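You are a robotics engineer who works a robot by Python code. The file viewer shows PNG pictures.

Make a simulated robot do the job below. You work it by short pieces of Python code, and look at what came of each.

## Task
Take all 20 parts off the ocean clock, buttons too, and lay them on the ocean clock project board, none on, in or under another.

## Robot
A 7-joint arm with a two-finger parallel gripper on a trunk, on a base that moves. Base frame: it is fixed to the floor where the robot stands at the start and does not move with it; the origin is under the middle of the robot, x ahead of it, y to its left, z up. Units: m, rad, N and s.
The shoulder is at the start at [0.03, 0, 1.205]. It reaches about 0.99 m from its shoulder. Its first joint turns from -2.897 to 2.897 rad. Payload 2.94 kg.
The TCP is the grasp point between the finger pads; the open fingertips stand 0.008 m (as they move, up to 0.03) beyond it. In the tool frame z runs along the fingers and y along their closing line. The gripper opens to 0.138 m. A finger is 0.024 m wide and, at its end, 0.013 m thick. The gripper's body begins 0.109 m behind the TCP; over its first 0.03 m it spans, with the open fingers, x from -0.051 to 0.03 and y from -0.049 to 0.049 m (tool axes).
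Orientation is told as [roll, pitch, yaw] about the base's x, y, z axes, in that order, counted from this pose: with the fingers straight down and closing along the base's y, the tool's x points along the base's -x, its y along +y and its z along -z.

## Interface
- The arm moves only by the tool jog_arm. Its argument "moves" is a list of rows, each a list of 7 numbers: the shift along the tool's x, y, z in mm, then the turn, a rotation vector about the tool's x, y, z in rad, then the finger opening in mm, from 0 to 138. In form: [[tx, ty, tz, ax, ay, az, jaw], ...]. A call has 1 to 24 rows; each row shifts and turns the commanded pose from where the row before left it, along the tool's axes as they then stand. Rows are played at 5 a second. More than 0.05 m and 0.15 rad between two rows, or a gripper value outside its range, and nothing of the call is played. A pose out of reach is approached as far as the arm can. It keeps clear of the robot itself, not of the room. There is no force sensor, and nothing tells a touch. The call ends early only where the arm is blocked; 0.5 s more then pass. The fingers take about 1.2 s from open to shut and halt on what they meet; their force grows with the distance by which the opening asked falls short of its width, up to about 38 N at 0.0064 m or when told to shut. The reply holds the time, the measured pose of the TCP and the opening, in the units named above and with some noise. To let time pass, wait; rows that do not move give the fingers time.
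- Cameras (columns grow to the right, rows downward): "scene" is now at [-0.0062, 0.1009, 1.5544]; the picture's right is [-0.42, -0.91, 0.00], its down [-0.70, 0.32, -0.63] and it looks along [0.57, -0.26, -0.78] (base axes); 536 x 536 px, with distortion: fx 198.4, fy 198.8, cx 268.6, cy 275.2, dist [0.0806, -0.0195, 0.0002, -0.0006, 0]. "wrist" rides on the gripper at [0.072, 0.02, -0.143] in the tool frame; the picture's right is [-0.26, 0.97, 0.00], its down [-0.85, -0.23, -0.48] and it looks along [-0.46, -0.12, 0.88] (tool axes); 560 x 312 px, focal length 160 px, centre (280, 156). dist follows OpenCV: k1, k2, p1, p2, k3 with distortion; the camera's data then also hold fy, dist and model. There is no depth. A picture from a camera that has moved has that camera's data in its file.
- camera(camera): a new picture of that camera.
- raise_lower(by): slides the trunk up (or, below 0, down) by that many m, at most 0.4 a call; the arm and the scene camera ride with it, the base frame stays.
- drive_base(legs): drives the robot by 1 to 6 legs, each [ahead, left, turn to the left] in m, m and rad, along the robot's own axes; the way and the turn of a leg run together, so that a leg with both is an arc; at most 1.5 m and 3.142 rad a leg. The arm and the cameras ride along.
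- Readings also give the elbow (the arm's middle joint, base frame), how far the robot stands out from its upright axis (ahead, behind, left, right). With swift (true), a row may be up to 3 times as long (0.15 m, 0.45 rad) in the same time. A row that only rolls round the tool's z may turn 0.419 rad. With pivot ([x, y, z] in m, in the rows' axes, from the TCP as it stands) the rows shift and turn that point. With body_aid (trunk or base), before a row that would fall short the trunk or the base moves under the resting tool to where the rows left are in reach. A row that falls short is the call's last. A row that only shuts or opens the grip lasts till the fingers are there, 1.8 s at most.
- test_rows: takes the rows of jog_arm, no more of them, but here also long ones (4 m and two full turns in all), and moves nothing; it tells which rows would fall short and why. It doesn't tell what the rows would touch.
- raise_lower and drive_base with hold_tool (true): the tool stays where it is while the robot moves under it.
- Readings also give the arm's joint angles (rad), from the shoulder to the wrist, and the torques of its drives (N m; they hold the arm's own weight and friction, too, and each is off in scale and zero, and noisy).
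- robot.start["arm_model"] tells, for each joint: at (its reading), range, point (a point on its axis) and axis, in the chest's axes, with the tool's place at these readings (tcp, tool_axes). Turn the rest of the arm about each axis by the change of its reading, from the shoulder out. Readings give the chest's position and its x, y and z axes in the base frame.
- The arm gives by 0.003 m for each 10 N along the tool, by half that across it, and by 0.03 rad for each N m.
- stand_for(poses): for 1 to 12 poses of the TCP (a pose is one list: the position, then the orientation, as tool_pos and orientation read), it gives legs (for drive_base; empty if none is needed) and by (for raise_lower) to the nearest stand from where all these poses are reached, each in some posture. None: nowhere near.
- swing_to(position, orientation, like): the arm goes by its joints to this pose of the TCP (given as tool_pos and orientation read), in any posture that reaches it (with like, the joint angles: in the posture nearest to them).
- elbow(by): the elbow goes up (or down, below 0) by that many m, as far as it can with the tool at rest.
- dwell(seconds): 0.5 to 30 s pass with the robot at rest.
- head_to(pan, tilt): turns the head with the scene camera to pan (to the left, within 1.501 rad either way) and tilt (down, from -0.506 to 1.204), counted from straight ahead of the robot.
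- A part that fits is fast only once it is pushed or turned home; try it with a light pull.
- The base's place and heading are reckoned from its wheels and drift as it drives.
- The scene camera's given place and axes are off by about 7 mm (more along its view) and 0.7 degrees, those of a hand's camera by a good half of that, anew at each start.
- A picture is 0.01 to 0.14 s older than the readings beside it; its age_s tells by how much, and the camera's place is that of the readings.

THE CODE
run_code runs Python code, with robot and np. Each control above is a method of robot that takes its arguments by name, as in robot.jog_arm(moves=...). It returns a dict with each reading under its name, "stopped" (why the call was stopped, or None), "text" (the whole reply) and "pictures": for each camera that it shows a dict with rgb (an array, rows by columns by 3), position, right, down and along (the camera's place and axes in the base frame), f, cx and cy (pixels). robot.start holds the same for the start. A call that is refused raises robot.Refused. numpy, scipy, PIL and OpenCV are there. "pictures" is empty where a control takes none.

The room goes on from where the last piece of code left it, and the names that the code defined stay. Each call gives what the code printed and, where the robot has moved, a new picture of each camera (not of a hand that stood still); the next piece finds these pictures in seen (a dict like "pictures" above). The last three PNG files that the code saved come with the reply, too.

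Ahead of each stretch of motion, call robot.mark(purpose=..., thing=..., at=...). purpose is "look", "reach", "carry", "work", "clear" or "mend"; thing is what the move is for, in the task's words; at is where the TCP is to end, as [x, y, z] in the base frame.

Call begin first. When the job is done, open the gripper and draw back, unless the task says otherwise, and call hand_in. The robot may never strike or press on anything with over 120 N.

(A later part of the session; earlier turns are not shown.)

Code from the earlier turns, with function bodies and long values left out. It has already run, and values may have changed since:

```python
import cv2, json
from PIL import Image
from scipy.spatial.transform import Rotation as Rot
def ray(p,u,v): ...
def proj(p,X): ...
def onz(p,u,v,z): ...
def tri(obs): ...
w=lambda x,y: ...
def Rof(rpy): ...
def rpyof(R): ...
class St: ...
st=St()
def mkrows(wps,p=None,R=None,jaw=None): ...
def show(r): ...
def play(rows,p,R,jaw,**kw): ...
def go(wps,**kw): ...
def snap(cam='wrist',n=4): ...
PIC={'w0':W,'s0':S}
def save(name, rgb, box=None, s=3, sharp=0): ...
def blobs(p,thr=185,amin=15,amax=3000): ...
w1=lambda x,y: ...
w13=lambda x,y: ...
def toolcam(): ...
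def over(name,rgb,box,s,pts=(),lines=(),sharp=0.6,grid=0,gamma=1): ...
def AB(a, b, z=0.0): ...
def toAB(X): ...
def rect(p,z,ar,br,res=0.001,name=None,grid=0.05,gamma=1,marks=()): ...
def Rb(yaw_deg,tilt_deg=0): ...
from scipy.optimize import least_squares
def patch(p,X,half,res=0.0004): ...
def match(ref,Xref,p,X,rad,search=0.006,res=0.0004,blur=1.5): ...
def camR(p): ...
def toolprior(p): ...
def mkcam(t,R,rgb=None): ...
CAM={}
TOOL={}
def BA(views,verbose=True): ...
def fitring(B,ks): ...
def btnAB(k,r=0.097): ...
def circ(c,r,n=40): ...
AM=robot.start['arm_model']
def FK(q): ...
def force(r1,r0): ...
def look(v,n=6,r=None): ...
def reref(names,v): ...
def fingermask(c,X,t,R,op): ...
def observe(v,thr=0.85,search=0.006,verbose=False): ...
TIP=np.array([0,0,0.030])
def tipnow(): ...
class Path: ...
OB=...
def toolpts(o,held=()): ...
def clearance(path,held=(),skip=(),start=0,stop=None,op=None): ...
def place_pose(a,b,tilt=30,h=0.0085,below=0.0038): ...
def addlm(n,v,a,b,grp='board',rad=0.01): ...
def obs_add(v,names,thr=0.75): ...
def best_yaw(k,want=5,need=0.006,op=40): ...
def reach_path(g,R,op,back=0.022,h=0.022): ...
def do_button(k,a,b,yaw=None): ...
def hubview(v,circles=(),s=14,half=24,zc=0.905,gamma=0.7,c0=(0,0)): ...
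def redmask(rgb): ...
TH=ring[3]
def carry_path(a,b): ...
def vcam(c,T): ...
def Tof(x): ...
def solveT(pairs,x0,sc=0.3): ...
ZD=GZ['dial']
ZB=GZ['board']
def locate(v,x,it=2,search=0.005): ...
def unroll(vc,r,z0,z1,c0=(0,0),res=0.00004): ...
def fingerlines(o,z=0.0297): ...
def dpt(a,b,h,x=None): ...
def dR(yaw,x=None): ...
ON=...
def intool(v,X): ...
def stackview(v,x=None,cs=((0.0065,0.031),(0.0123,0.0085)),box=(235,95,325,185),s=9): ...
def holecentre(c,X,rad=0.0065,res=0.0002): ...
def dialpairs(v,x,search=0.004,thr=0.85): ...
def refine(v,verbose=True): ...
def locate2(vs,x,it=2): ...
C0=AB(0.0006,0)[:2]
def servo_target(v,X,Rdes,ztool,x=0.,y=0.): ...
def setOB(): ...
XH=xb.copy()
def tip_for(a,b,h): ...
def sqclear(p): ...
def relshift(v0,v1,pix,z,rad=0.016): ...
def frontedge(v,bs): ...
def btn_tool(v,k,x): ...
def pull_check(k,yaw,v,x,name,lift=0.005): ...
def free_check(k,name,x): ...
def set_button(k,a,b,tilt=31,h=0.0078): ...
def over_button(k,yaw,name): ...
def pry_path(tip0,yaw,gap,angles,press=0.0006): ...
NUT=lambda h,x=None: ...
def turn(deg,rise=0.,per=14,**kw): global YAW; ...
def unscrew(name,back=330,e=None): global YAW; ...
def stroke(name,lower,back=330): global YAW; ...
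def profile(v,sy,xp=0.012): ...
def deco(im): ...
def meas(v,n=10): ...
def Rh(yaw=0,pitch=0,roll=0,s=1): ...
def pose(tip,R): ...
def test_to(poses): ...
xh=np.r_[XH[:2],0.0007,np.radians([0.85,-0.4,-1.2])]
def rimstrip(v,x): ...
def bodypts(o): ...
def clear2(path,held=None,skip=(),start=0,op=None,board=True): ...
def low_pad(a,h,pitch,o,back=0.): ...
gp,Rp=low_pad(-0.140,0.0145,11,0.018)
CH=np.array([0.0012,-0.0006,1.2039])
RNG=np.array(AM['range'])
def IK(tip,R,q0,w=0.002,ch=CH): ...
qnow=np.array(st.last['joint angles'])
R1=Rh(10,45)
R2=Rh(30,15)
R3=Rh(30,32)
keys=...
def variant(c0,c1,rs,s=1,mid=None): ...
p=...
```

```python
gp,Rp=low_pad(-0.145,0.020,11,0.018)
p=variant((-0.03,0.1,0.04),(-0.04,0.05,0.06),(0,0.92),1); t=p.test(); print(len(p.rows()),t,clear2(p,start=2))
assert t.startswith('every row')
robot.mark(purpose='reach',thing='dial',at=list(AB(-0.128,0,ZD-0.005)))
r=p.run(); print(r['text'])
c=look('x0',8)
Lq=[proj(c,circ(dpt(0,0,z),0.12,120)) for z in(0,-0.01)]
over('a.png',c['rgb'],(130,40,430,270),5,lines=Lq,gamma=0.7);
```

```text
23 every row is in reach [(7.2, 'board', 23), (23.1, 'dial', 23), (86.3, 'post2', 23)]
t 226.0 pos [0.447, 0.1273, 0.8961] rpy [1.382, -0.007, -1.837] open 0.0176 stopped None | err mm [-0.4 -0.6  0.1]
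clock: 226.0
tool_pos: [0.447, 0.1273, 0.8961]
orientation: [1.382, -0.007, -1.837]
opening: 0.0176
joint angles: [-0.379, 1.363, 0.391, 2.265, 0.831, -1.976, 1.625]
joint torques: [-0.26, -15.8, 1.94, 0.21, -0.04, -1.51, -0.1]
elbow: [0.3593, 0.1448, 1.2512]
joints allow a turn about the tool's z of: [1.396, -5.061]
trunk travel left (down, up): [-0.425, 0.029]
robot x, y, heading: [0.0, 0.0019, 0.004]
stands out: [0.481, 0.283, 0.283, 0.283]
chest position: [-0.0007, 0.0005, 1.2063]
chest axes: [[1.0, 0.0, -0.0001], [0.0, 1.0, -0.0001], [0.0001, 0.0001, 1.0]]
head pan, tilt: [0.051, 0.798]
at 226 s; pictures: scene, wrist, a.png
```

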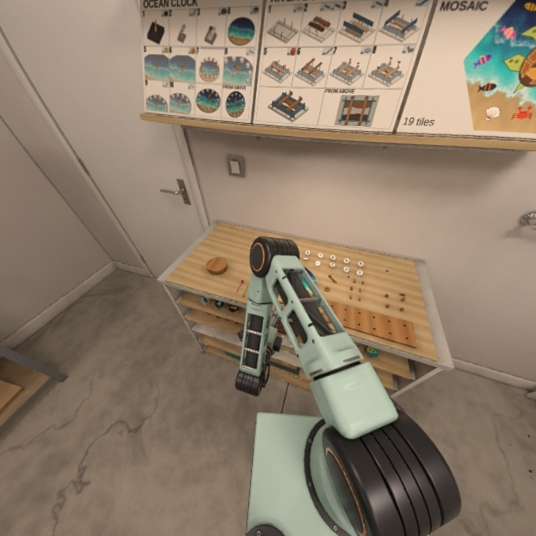

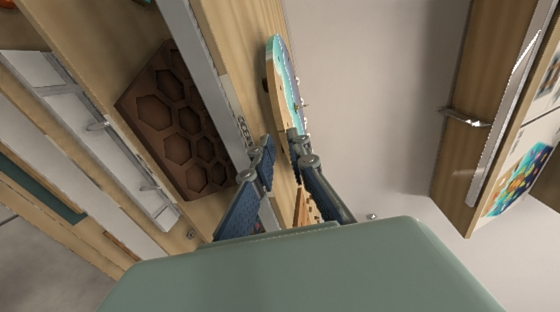

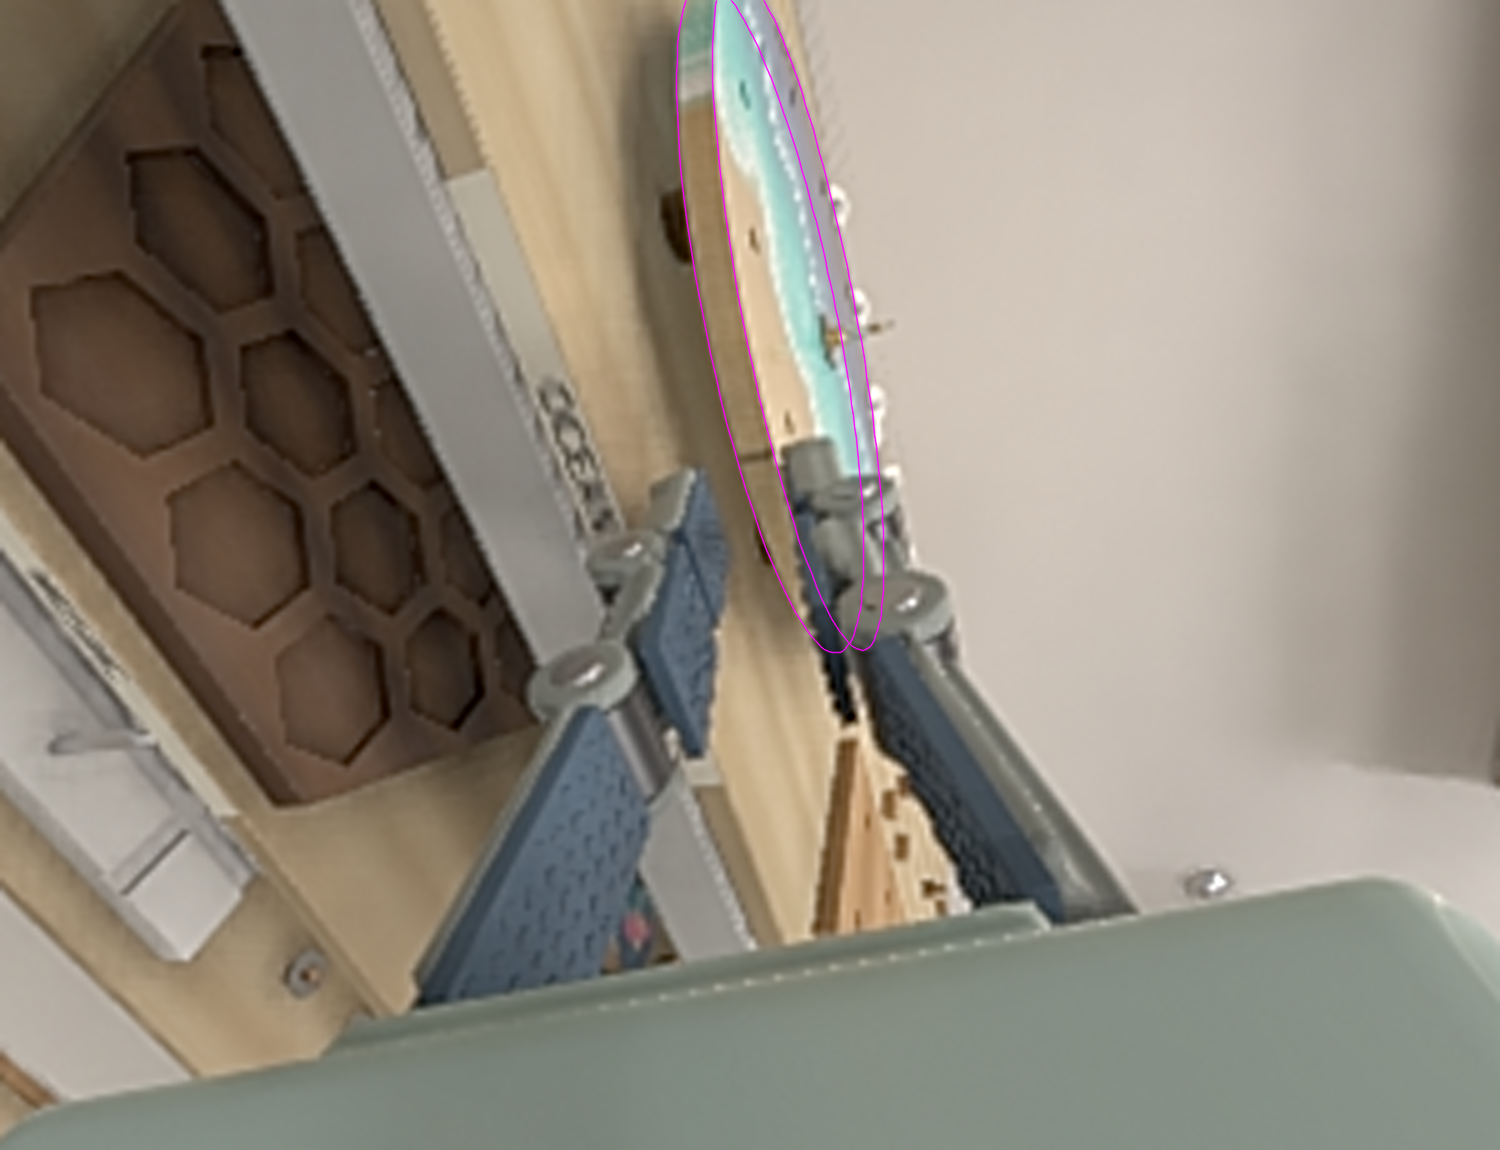

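```python
def rimstrip(v,x,span=(-0.9,0.45)):
    vc=vcam(CAM[v],Tof(x)); H=AB(0,0,0); a0=np.arctan2(*(vc['position']-H)[1::-1]); th=a0+np.linspace(*span,700); zz=np.arange(0.008,-0.018,-0.00005)
    Z,T_=np.meshgrid(zz,th,indexing='ij'); X=np.stack([H[0]+0.12*np.cos(T_),H[1]+0.12*np.sin(T_),ZD+Z],-1)
    uv=proj(vc,X.reshape(-1,3)).reshape(*Z.shape,2).astype(np.float32)
    im=np.ascontiguousarray(np.clip(cv2.remap(np.asarray(vc['rgb'],np.float32),uv[...,0],uv[...,1],cv2.INTER_CUBIC),0,255).astype(np.uint8))
    for z in range(6,-18,-2):
        y=int((8-z)*20); cv2.putText(im,str(z),(16,y+4),0,0.4,(255,0,255),1)
        for x0 in range(0,700,100): cv2.line(im,(x0,y),(x0+(14 if z in(0,-10) else 5),y),(255,0,255),1)
    return im
XD=np.r_[AB(-0.0003,-0.0003)[:2]-C0,0.0002,0,0,np.radians(-0.55)]
Image.fromarray(rimstrip('x0',XD)).save('a.png')
def insertion():
    p=Path()
    a1,R=low_pad(-0.133,0.0150,11,0.018); p.line(a1,R,step=0.007)
    a2,R=low_pad(-0.099,0.0143,11,0.018); p.line(a2,R,step=0.0085)
    return p
def levelling(p,pitch=-1.0,h=0.0222):
    for f in(0.34,0.67,1):
        q,R=low_pad(-0.120,0.0183+(h-0.0183)*min(1,f*1.15),11+(pitch-11)*f,0.018,back=0.0214); p.line(q,R)
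    return p
p=insertion(); print(p.test(),clear2(p,skip=('dial',)))
p=levelling(p); print(len(p.rows()),p.test(),clear2(p,skip=('dial',),start=6))
p.grip(0).line(d=[0,0,0.045],step=0.015); print(len(p.rows()),p.test())
over('b.png',PIC['x0']['rgb'],(270,85,320,135),14,gamma=0.7);
```

```text
every row is in reach [(1.3, 'board', 7), (48.9, 'post2', 7), (48.9, 'post3', 7)]
10 every row is in reach [(0.9, 'board', 10), (49.6, 'post2', 10), (49.6, 'post3', 10)]
14 every row is in reach
at 226 s; pictures: scene, wrist, a.png, b.png
```

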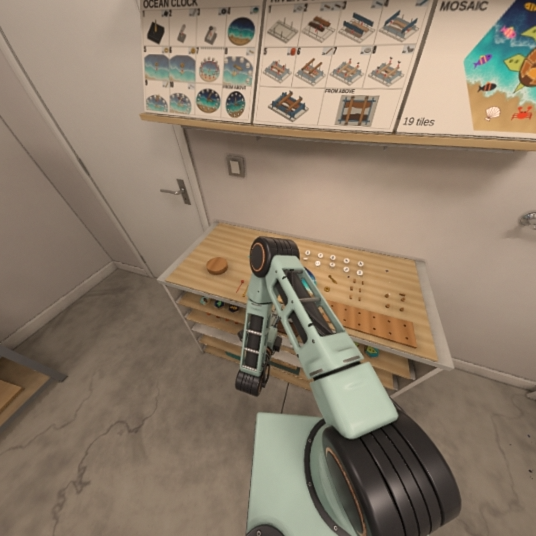

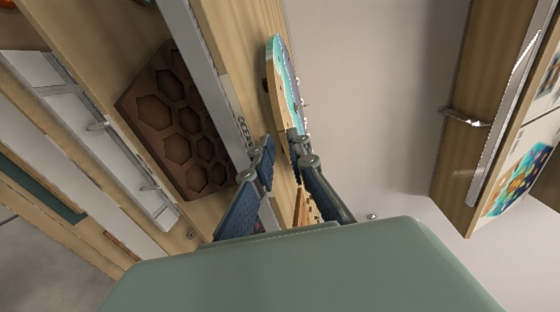

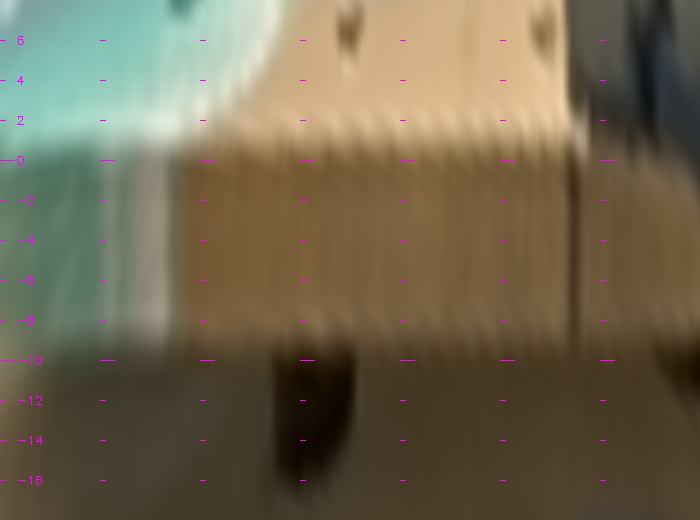

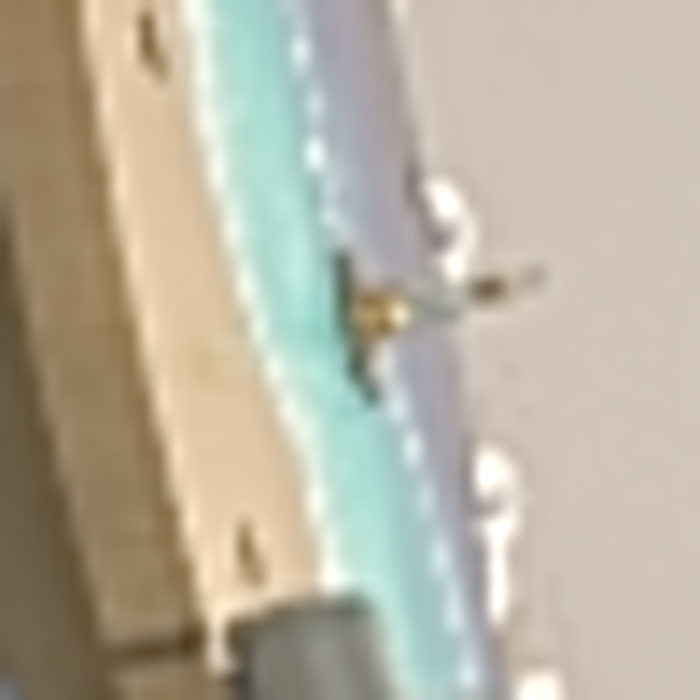

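```python
DZ=0.0007
r0=st.last
p=Path(); a1,R=low_pad(-0.133,0.0150+DZ,11,0.018); p.line(a1,R,step=0.007); a2,R=low_pad(-0.099,0.0143+DZ,11,0.018); p.line(a2,R,step=0.0085)
r=p.run(); print(r['joint angles'],force(r,r0))
c=look('x1',8)
Image.fromarray(np.vstack([rimstrip('x1',XD),over(None,c['rgb'],(235,95,335,175),7,gamma=0.7)])).save('a.png')
```

```text
t 227.9 pos [0.4903, 0.1145, 0.8903] rpy [1.38, -0.005, -1.836] open 0.0176 stopped None | err mm [-1.5 -1.1 -0.7]
[-0.499, 1.276, 0.194, 2.208, 0.853, -1.742, 1.691] [ 3.4676 -1.0153  0.0809]
at 228 s; pictures: scene, wrist, a.png
```

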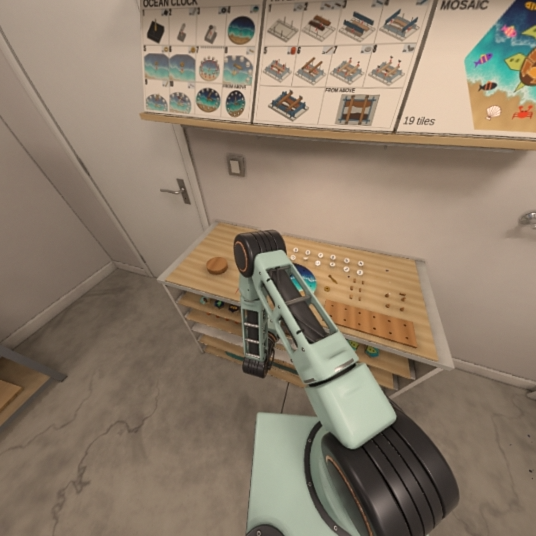

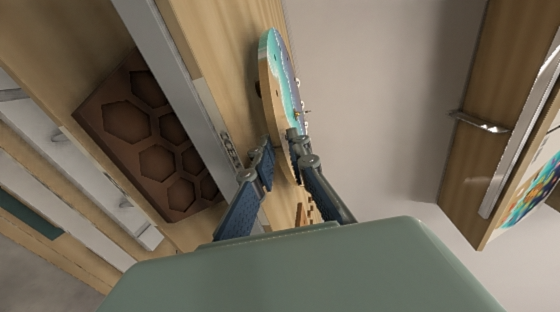

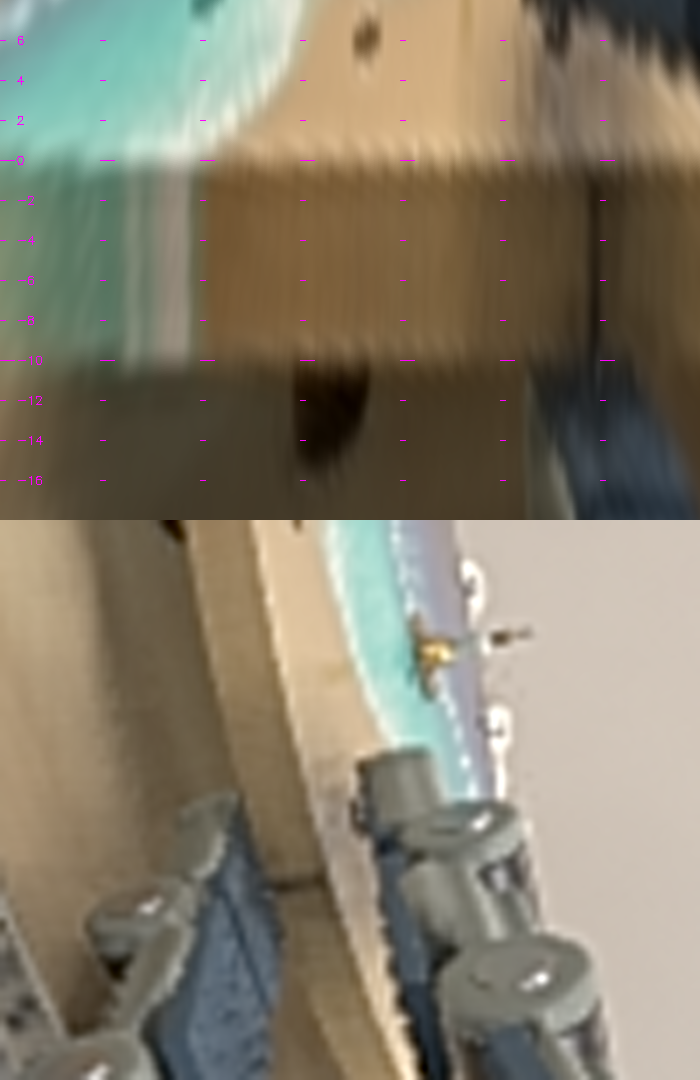

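```python
robot.mark(purpose='work',thing='dial',at=list(AB(-0.128,0,ZD+0.002)))
r0=st.last
p=levelling(Path(),pitch=-1.2,h=0.0222+0.0004).grip(0)
r=p.run(); print(r['joint angles'],r['joint torques'])
c=look('x2',10)
def rimfit(v,x,it=3,spans=((-0.95,0.3),),verbose=True,far=True):
    "fit the dial's height and tilt to its rim's edges"
    c=CAM[v]; img=cv2.GaussianBlur(np.asarray(c['rgb'],np.float32),(0,0),0.5)
    for k in range(it):
        vc=vcam(c,Tof(x)); H=AB(0,0,0); a0=np.arctan2(*(vc['position']-H)[1::-1]); pts=[]
        for th in a0+np.linspace(-1.05,0.15,25):
            for z0 in(0,-0.01):
                zz=z0+np.linspace(-0.003,0.003,61); X=np.stack([np.full(61,H[0]+0.12*np.cos(th)),np.full(61,H[1]+0.12*np.sin(th)),ZD+zz],1)
                uv=proj(vc,X).astype(np.float32); col=cv2.remap(img,uv[:,:1],uv[:,1:],cv2.INTER_CUBIC)[:,0]
                g=cv2.GaussianBlur(np.linalg.norm(np.gradient(col,axis=0),axis=1)[:,None],(0,0),3)[:,0]; j=g.argmax()
                if 3<j<57 and g[j]>0.6: pts.append((th-a0,z0,(zz[j]-z0)))
        pts=np.array(pts); T=Tof(x); A=np.stack([np.ones(len(pts)),0.12*np.sin(pts[:,0]+a0),-0.12*np.cos(pts[:,0]+a0)],1)
        s=least_squares(lambda d:np.r_[A@d-pts[:,2],d[1:]*0.004],np.zeros(3),loss='soft_l1',f_scale=0.0002).x
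        x=x+np.r_[0,0,s[0],s[1],s[2],0]
    if verbose: print(v,'n',len(pts),'lift',round(x[2]*1000,1),'tilt a (far side up +)',round(float(np.degrees(-x[4]*np.cos(TH)+x[3]*np.sin(TH))),2),'left up',round(float(np.degrees(x[3]*np.cos(TH)+x[4]*np.sin(TH))),2))
    return x
x0=XD+np.r_[0,0,0.006,0,0,0]; xd=rimfit('x2',x0)
def dialover(v,x,box=(235,15,335,175),s=6):
    c=CAM[v]; L=[proj(c,circ(dpt(0,0,z,x),0.12,120)) for z in(0,-0.01)]
    pts=proj(c,[AB(0,0,ZD+0.027),dpt(0,0,0.001,x)])
    return np.hstack([over(None,c['rgb'],box,s,gamma=0.7),over(None,c['rgb'],box,s,gamma=0.7,lines=L,pts=pts)])
Image.fromarray(dialover('x2',xd)).save('a.png')
print(proj(CAM['x1'],[AB(0,0,ZD+z) for z in(0.025,0.027,0.029)]),(235+530/7-.5,95+(633-520)/7-.5))
```

```text
t 230.3 pos [0.489, 0.1155, 0.8925] rpy [1.581, -0.002, -1.839] open 0.0102 stopped None | err mm [-0.8 -0.7 -0.4]
[-0.724, 1.405, 0.03, 2.091, 1.037, -1.792, 1.855] [-0.8, -17.6, -2.77, -1.17, 0.75, -2.88, -0.01]
x2 n 46 lift 5.4 tilt a (far side up +) -0.89 left up 0.07
[[309.1734 110.4582]
 [310.3912 110.1931]
 [311.6145 109.9268]] (310.2142857142857, 110.64285714285714)
at 230 s; pictures: scene, wrist, a.png
```

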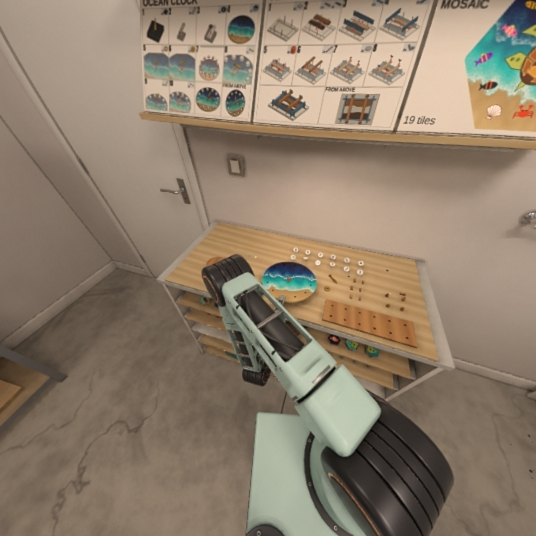

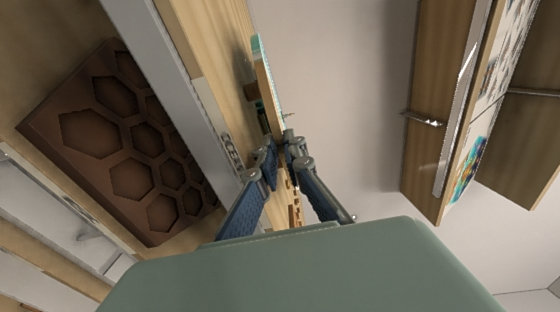

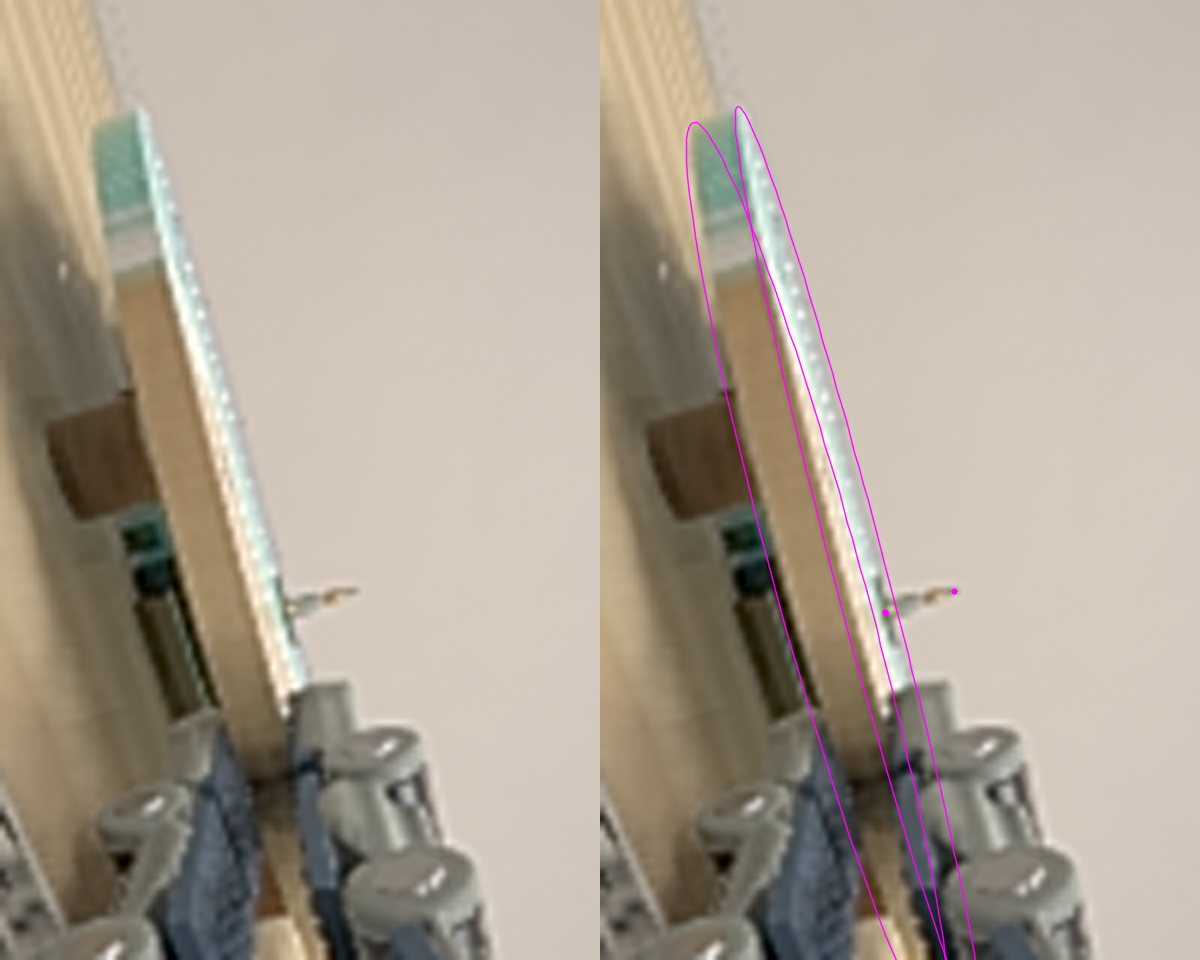

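```python
DC=np.array([0,0,0.030+0.1005])   # dial centre (mid plane) in the tool frame
def dial_pose(C,R): return C-R@DC+R@TIP
Cd=st.p+st.R@DC; print(toAB(Cd),Cd[2]-ZD+0.005)
p=Path()
for dz,pt in((0.003,-1.7),(0.007,-2.2),(0.012,-2.2)):
    R=Rh(0,pt); p.line(dial_pose(Cd+[0,0,dz],R),R)
r=p.run(); c=look('x3',10); xd=rimfit('x3',xd+np.r_[0,0,0.012,0,0,0])
Image.fromarray(dialover('x3',xd)).save('a.png')
```

```text
[0.0017 0.    ] 0.010038563079283077
t 231.3 pos [0.4896, 0.1152, 0.9024] rpy [1.611, -0.003, -1.839] open 0.0102 stopped None | err mm [-0.3 -1.  -0.2]
x3 n 46 lift 14.5 tilt a (far side up +) -0.72 left up 1.42
at 231 s; pictures: scene, wrist, a.png
```

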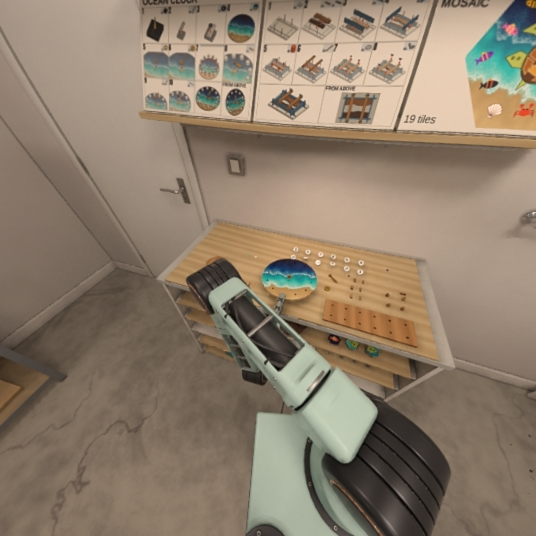

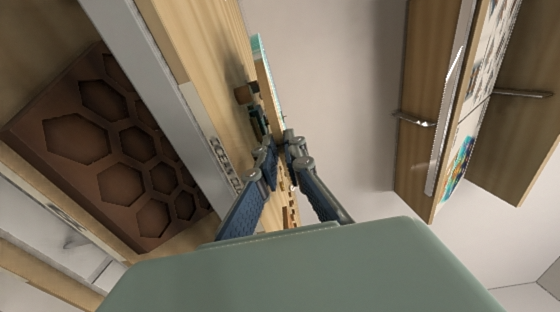

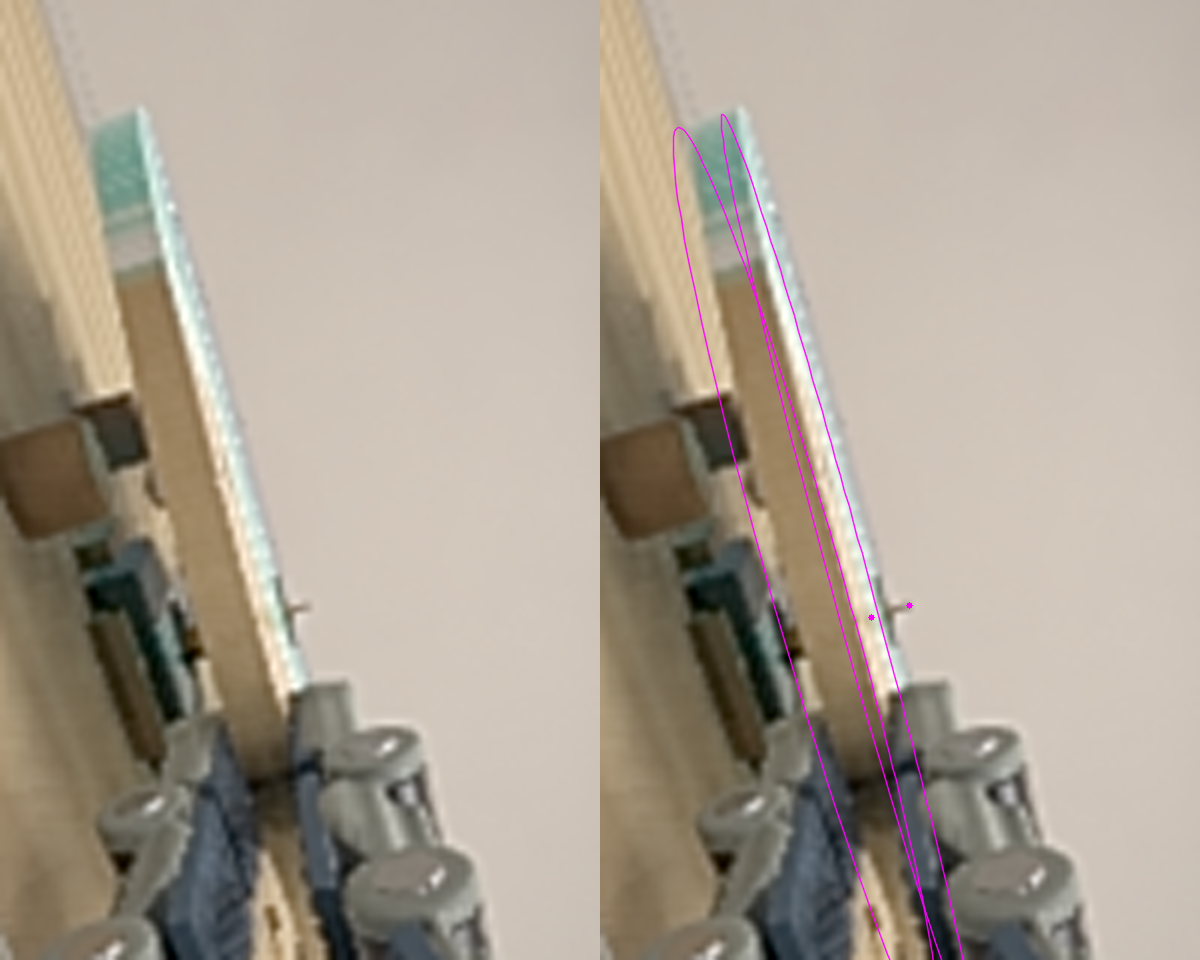

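```python
xd2=rimfit('x2',XD+np.r_[0,0,0.006,0,0,0])
t2,R2_=TOOL['x2']; Td=Tof(xd2)
Cc=R2_.T@(dpt(0,0,-0.005,xd2)-t2); nn=R2_.T@Td[0][:,2]; print('centre',Cc*1000,'normal',nn)
# with the arm's give: measured attitude against the commanded one
print(np.degrees(Rot.from_matrix(Rh(0,-1.2).T@R2_).as_rotvec()),np.degrees(Rot.from_matrix(Rh(0,-2.2).T@TOOL['x3'][1]).as_rotvec()))
fw=np.array([0,0,1.]); fw=fw-nn*(fw@nn); fw/=np.linalg.norm(fw); sd=np.cross(nn,fw)
FE=Cc+fw*0.12-nn*0.005; print('far edge',FE*1000)
DIAL=np.array([Cc+0.12*(np.cos(t)*fw+np.sin(t)*sd)-nn*0.005 for t in np.arange(48)*np.pi/24]+[Cc+r_*(np.cos(t)*fw+np.sin(t)*sd)-nn*0.005 for r_ in(0.02,0.04,0.06,0.08,0.1) for t in np.arange(36)*np.pi/18])
def edge_pose(a,b,h,yaw,pitch):
    R=Rh(yaw,pitch); return AB(a,b,ZB+h)-R@FE+R@TIP,R
OB.pop('dial'); OB['hub']=(0,0,0,0,0.005,ZD+0.028); OB['cradle']=(0,0,0,0,0.042,ZB+0.021); OB['psec']=(-0.05,0.208,-0.128,0.208,0.008,ZB+0.016)
def pour_path():
    p=Path().line(d=[0,0,0.030],step=0.012)
    q,R=edge_pose(0.20,0.39,0.005,35,14)
    p.arc(q,R,c0=(0,0.02,0.035),c1=(0,-0.02,0.05),rs=(0.1,1.0),step=0.036)
    return p
p=pour_path(); print(len(p.rows()),p.test(),clear2(p,DIAL,start=3,op=0.010))
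n0=len(p.P)
for th in(25,35,45,55): p.line(*edge_pose(0.20,0.39,0.004,35,th))
print(clear2(p,DIAL,start=n0-1,op=0.010))
ps=[(x[0],x[1]) for x in p.P[3:n0:3]]+[edge_pose(0.20,0.39,0.004,35,th) for th in(14,25,35,45,55,35)]+[edge_pose(0.261,0.24,0.0,22,12),(AB(0.05,0.155,ZB+0.025),Rh(22,42)),(AB(0.02,0.143,ZB+0.025),Rh(22,42))]
print(len(ps),test_to(ps))
```

```text
x2 n 46 lift 5.4 tilt a (far side up +) -0.89 left up 0.07
centre [  0.4611  -2.7569 129.1663] normal [-0.0034  0.9997  0.0256]
[ 0.6275  0.1316 -0.1108] [-0.0683  0.126  -0.1771]
far edge [  0.4882 -10.8223 248.9993]
16 every row is in reach [(5.0, 'board', 16), (16.7, 'ped', 16), (35.7, 'psec', 16)]
[(4.0, 'board', 25), (106.7, 'ped', 25), (229.4, 'p9', 25)]
14 every row is in reach
at 231 s; pictures: scene, wrist
```

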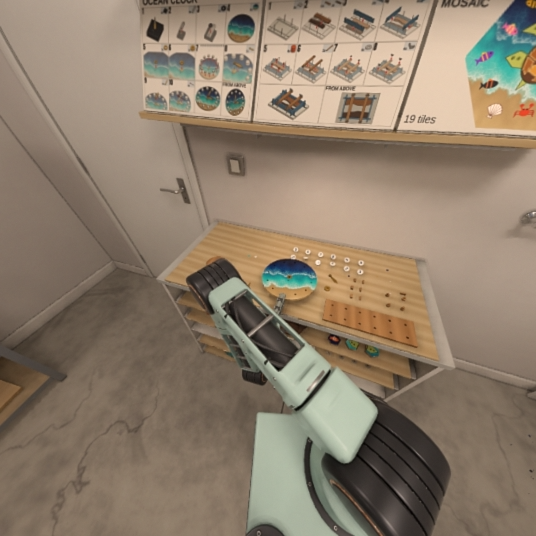

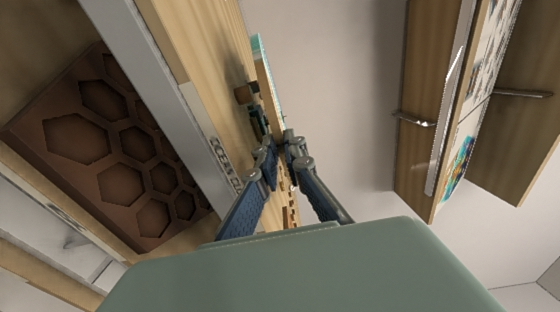

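```python
p=Path().line(d=[0,0,0.030],step=0.012)
q,R=edge_pose(0.20,0.39,0.008,35,12)
p.arc(q,R,c0=(0,0.02,0.035),c1=(0,-0.02,0.055),rs=(0.1,1.0),step=0.034)
t=p.test(); cl=clear2(p,DIAL,start=3,op=0.010); print(len(p.rows()),t,cl); assert t.startswith('every row') and cl[0][0]>6
robot.mark(purpose='carry',thing='dial with the brass washer',at=p.tcp())
r=p.run(); print(r['joint angles']); c=look('x4',8)
def heldover(v,box=(235,15,335,175),s=6):
    c=CAM[v]; t,R=TOOL[v]; ring=lambda h:np.array([t+R@(Cc+0.12*(np.cos(a)*fw+np.sin(a)*sd)+nn*h) for a in np.linspace(0,2*np.pi,100)])
    print(v,'far edge over board',round((t+R@FE)[2]-ZB,4),toAB(t+R@FE))
    return np.hstack([over(None,c['rgb'],box,s,gamma=0.7),over(None,c['rgb'],box,s,gamma=0.7,lines=[proj(c,ring(h)) for h in(-0.005,0.005)])])
Image.fromarray(heldover('x4')).save('a.png')
PIC['s4']=snap('scene',8); save('b.png',PIC['s4']['rgb'],(170,210,380,340),6,0.6)
```

```text
17 every row is in reach [(8.0, 'board', 17), (14.5, 'ped', 17), (26.2, 'psec', 17)]
t 235.1 pos [0.6828, 0.3204, 0.9312] rpy [1.361, -0.007, -1.23] open 0.0102 stopped None | err mm [-0.9 -2.6 -0.6]
[-0.702, 1.171, -0.213, 1.733, 0.257, -1.075, 1.693]
x4 far edge over board 0.0071 [0.1993 0.3881]
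at 235 s; pictures: scene, wrist, a.png, b.png
```

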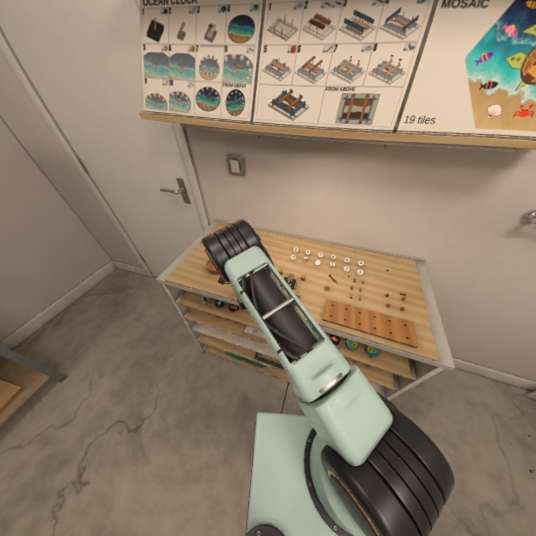

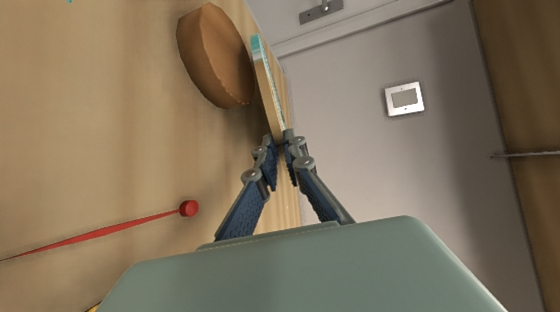

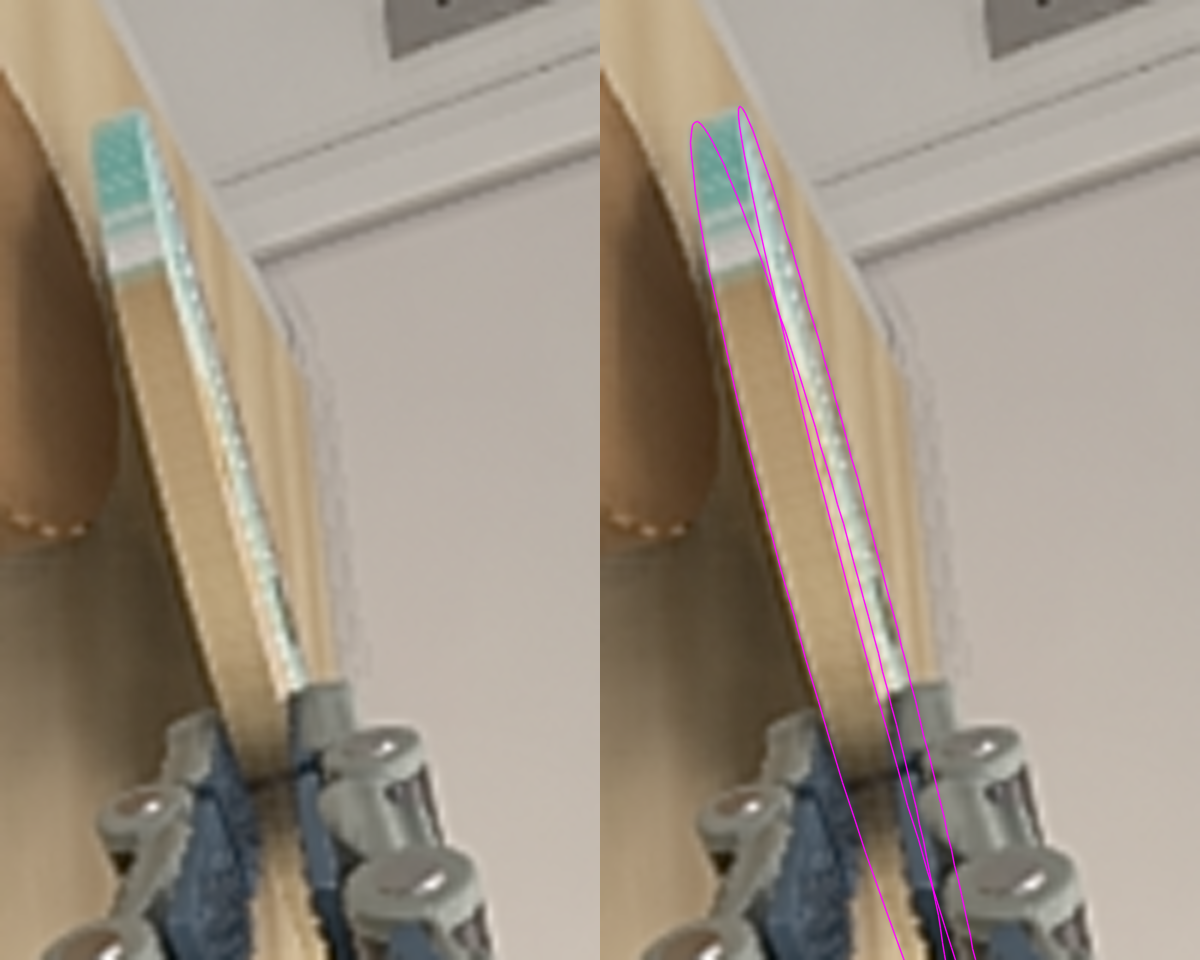

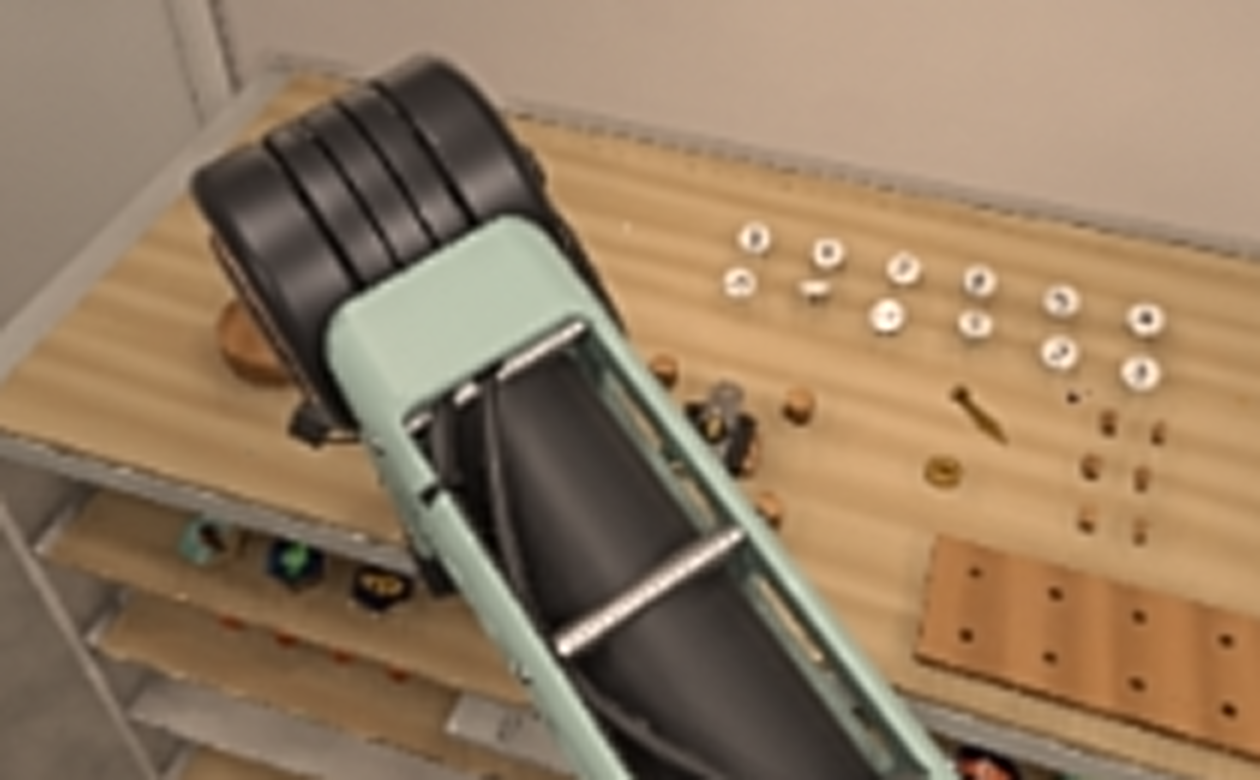

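```python
p=Path()
for th in np.linspace(14,32,9): p.line(*edge_pose(0.20,0.39,0.0045 if th>15 else 0.006,35,th))
t=p.test(); print(t); assert t.startswith('every row')
robot.mark(purpose='carry',thing='brass washer',at=p.tcp())
r=p.run(); print(r['joint angles']); c=look('x5',8)
Image.fromarray(heldover('x5')).save('a.png')
```

```text
every row is in reach
t 237.4 pos [0.7167, 0.3335, 1.0077] rpy [1.022, 0.0, -1.231] open 0.0102 stopped None | err mm [-0.8 -1.4  0.6]
[-0.651, 0.88, -0.206, 1.634, 0.187, -0.367, 1.625]
x5 far edge over board 0.0063 [0.1995 0.3894]
at 237 s; pictures: scene, wrist, a.png
```

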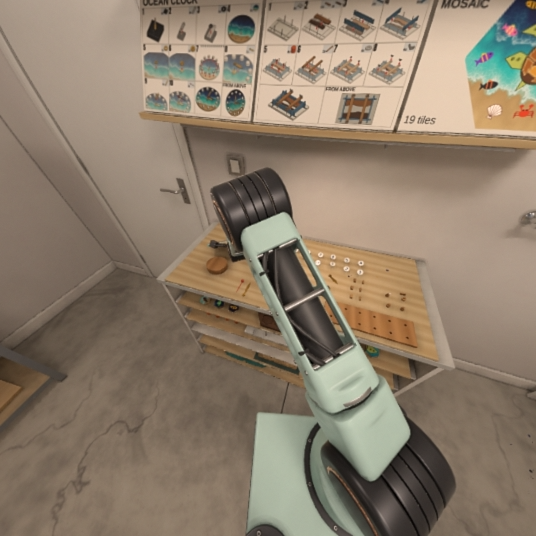

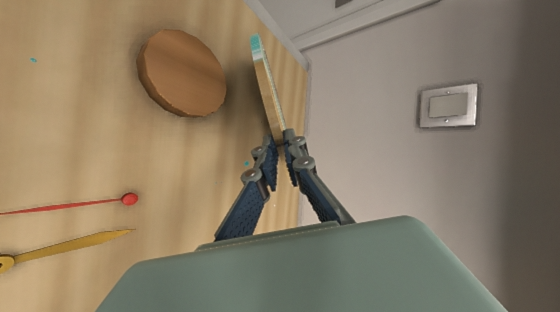

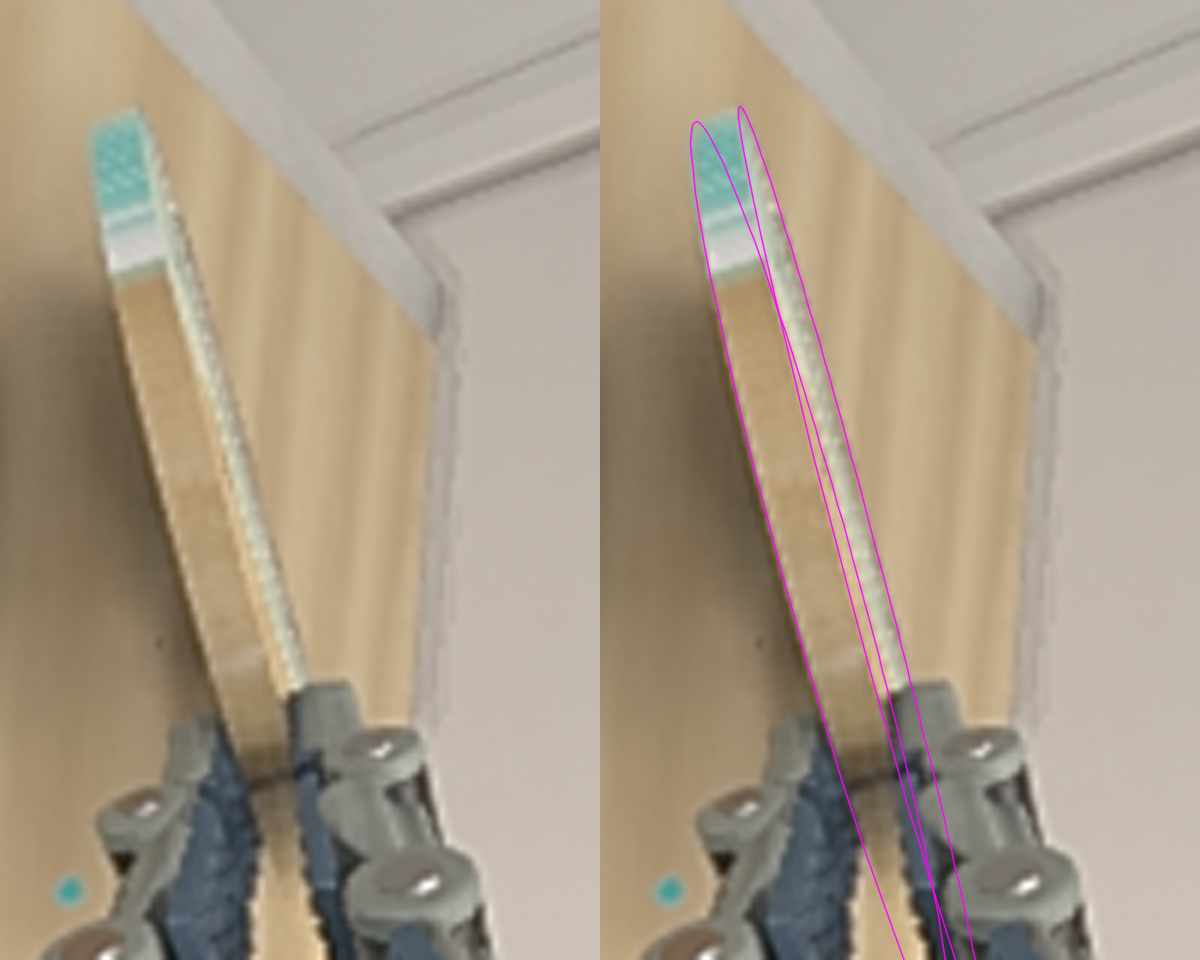

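```python
LAY=(0.15,0.195); LY=22
Fa,Fb=LAY[0]+0.12*np.cos(np.radians(LY)),LAY[1]+0.12*np.sin(np.radians(LY))
q,R=edge_pose(Fa,Fb,0.018,LY,15)
p=Path().arc(q,R,c0=AB(-0.03,-0.025,0.012)-AB(0,0),c1=AB(0,0.02,0.03)-AB(0,0),rs=(0.0,1.0),step=0.03)
t=p.test(); cl=clear2(p,DIAL,start=1,op=0.010); print(len(p.rows()),t,cl); assert t.startswith('every row') and cl[0][0]>4
robot.mark(purpose='carry',thing='dial',at=p.tcp())
r=p.run(); print(r['joint angles']); c=look('x6',8)
save('a.png',c['rgb'],(150,0,370,180),6,0.6)
PIC['s5']=snap('scene',8); save('b.png',PIC['s5']['rgb'],(170,210,380,340),6,0.6)
```

```text
7 every row is in reach [(18.0, 'board', 7), (49.9, 'post2', 7), (52.8, 'p10', 7)]
t 239.2 pos [0.6933, 0.2154, 0.9552] rpy [1.306, 0.002, -1.456] open 0.0102 stopped None | err mm [-0.4 -0.2  0.8]
[-0.681, 1.07, -0.291, 1.869, 0.387, -1.005, 1.731]
at 239 s; pictures: scene, wrist, a.png, b.png
```

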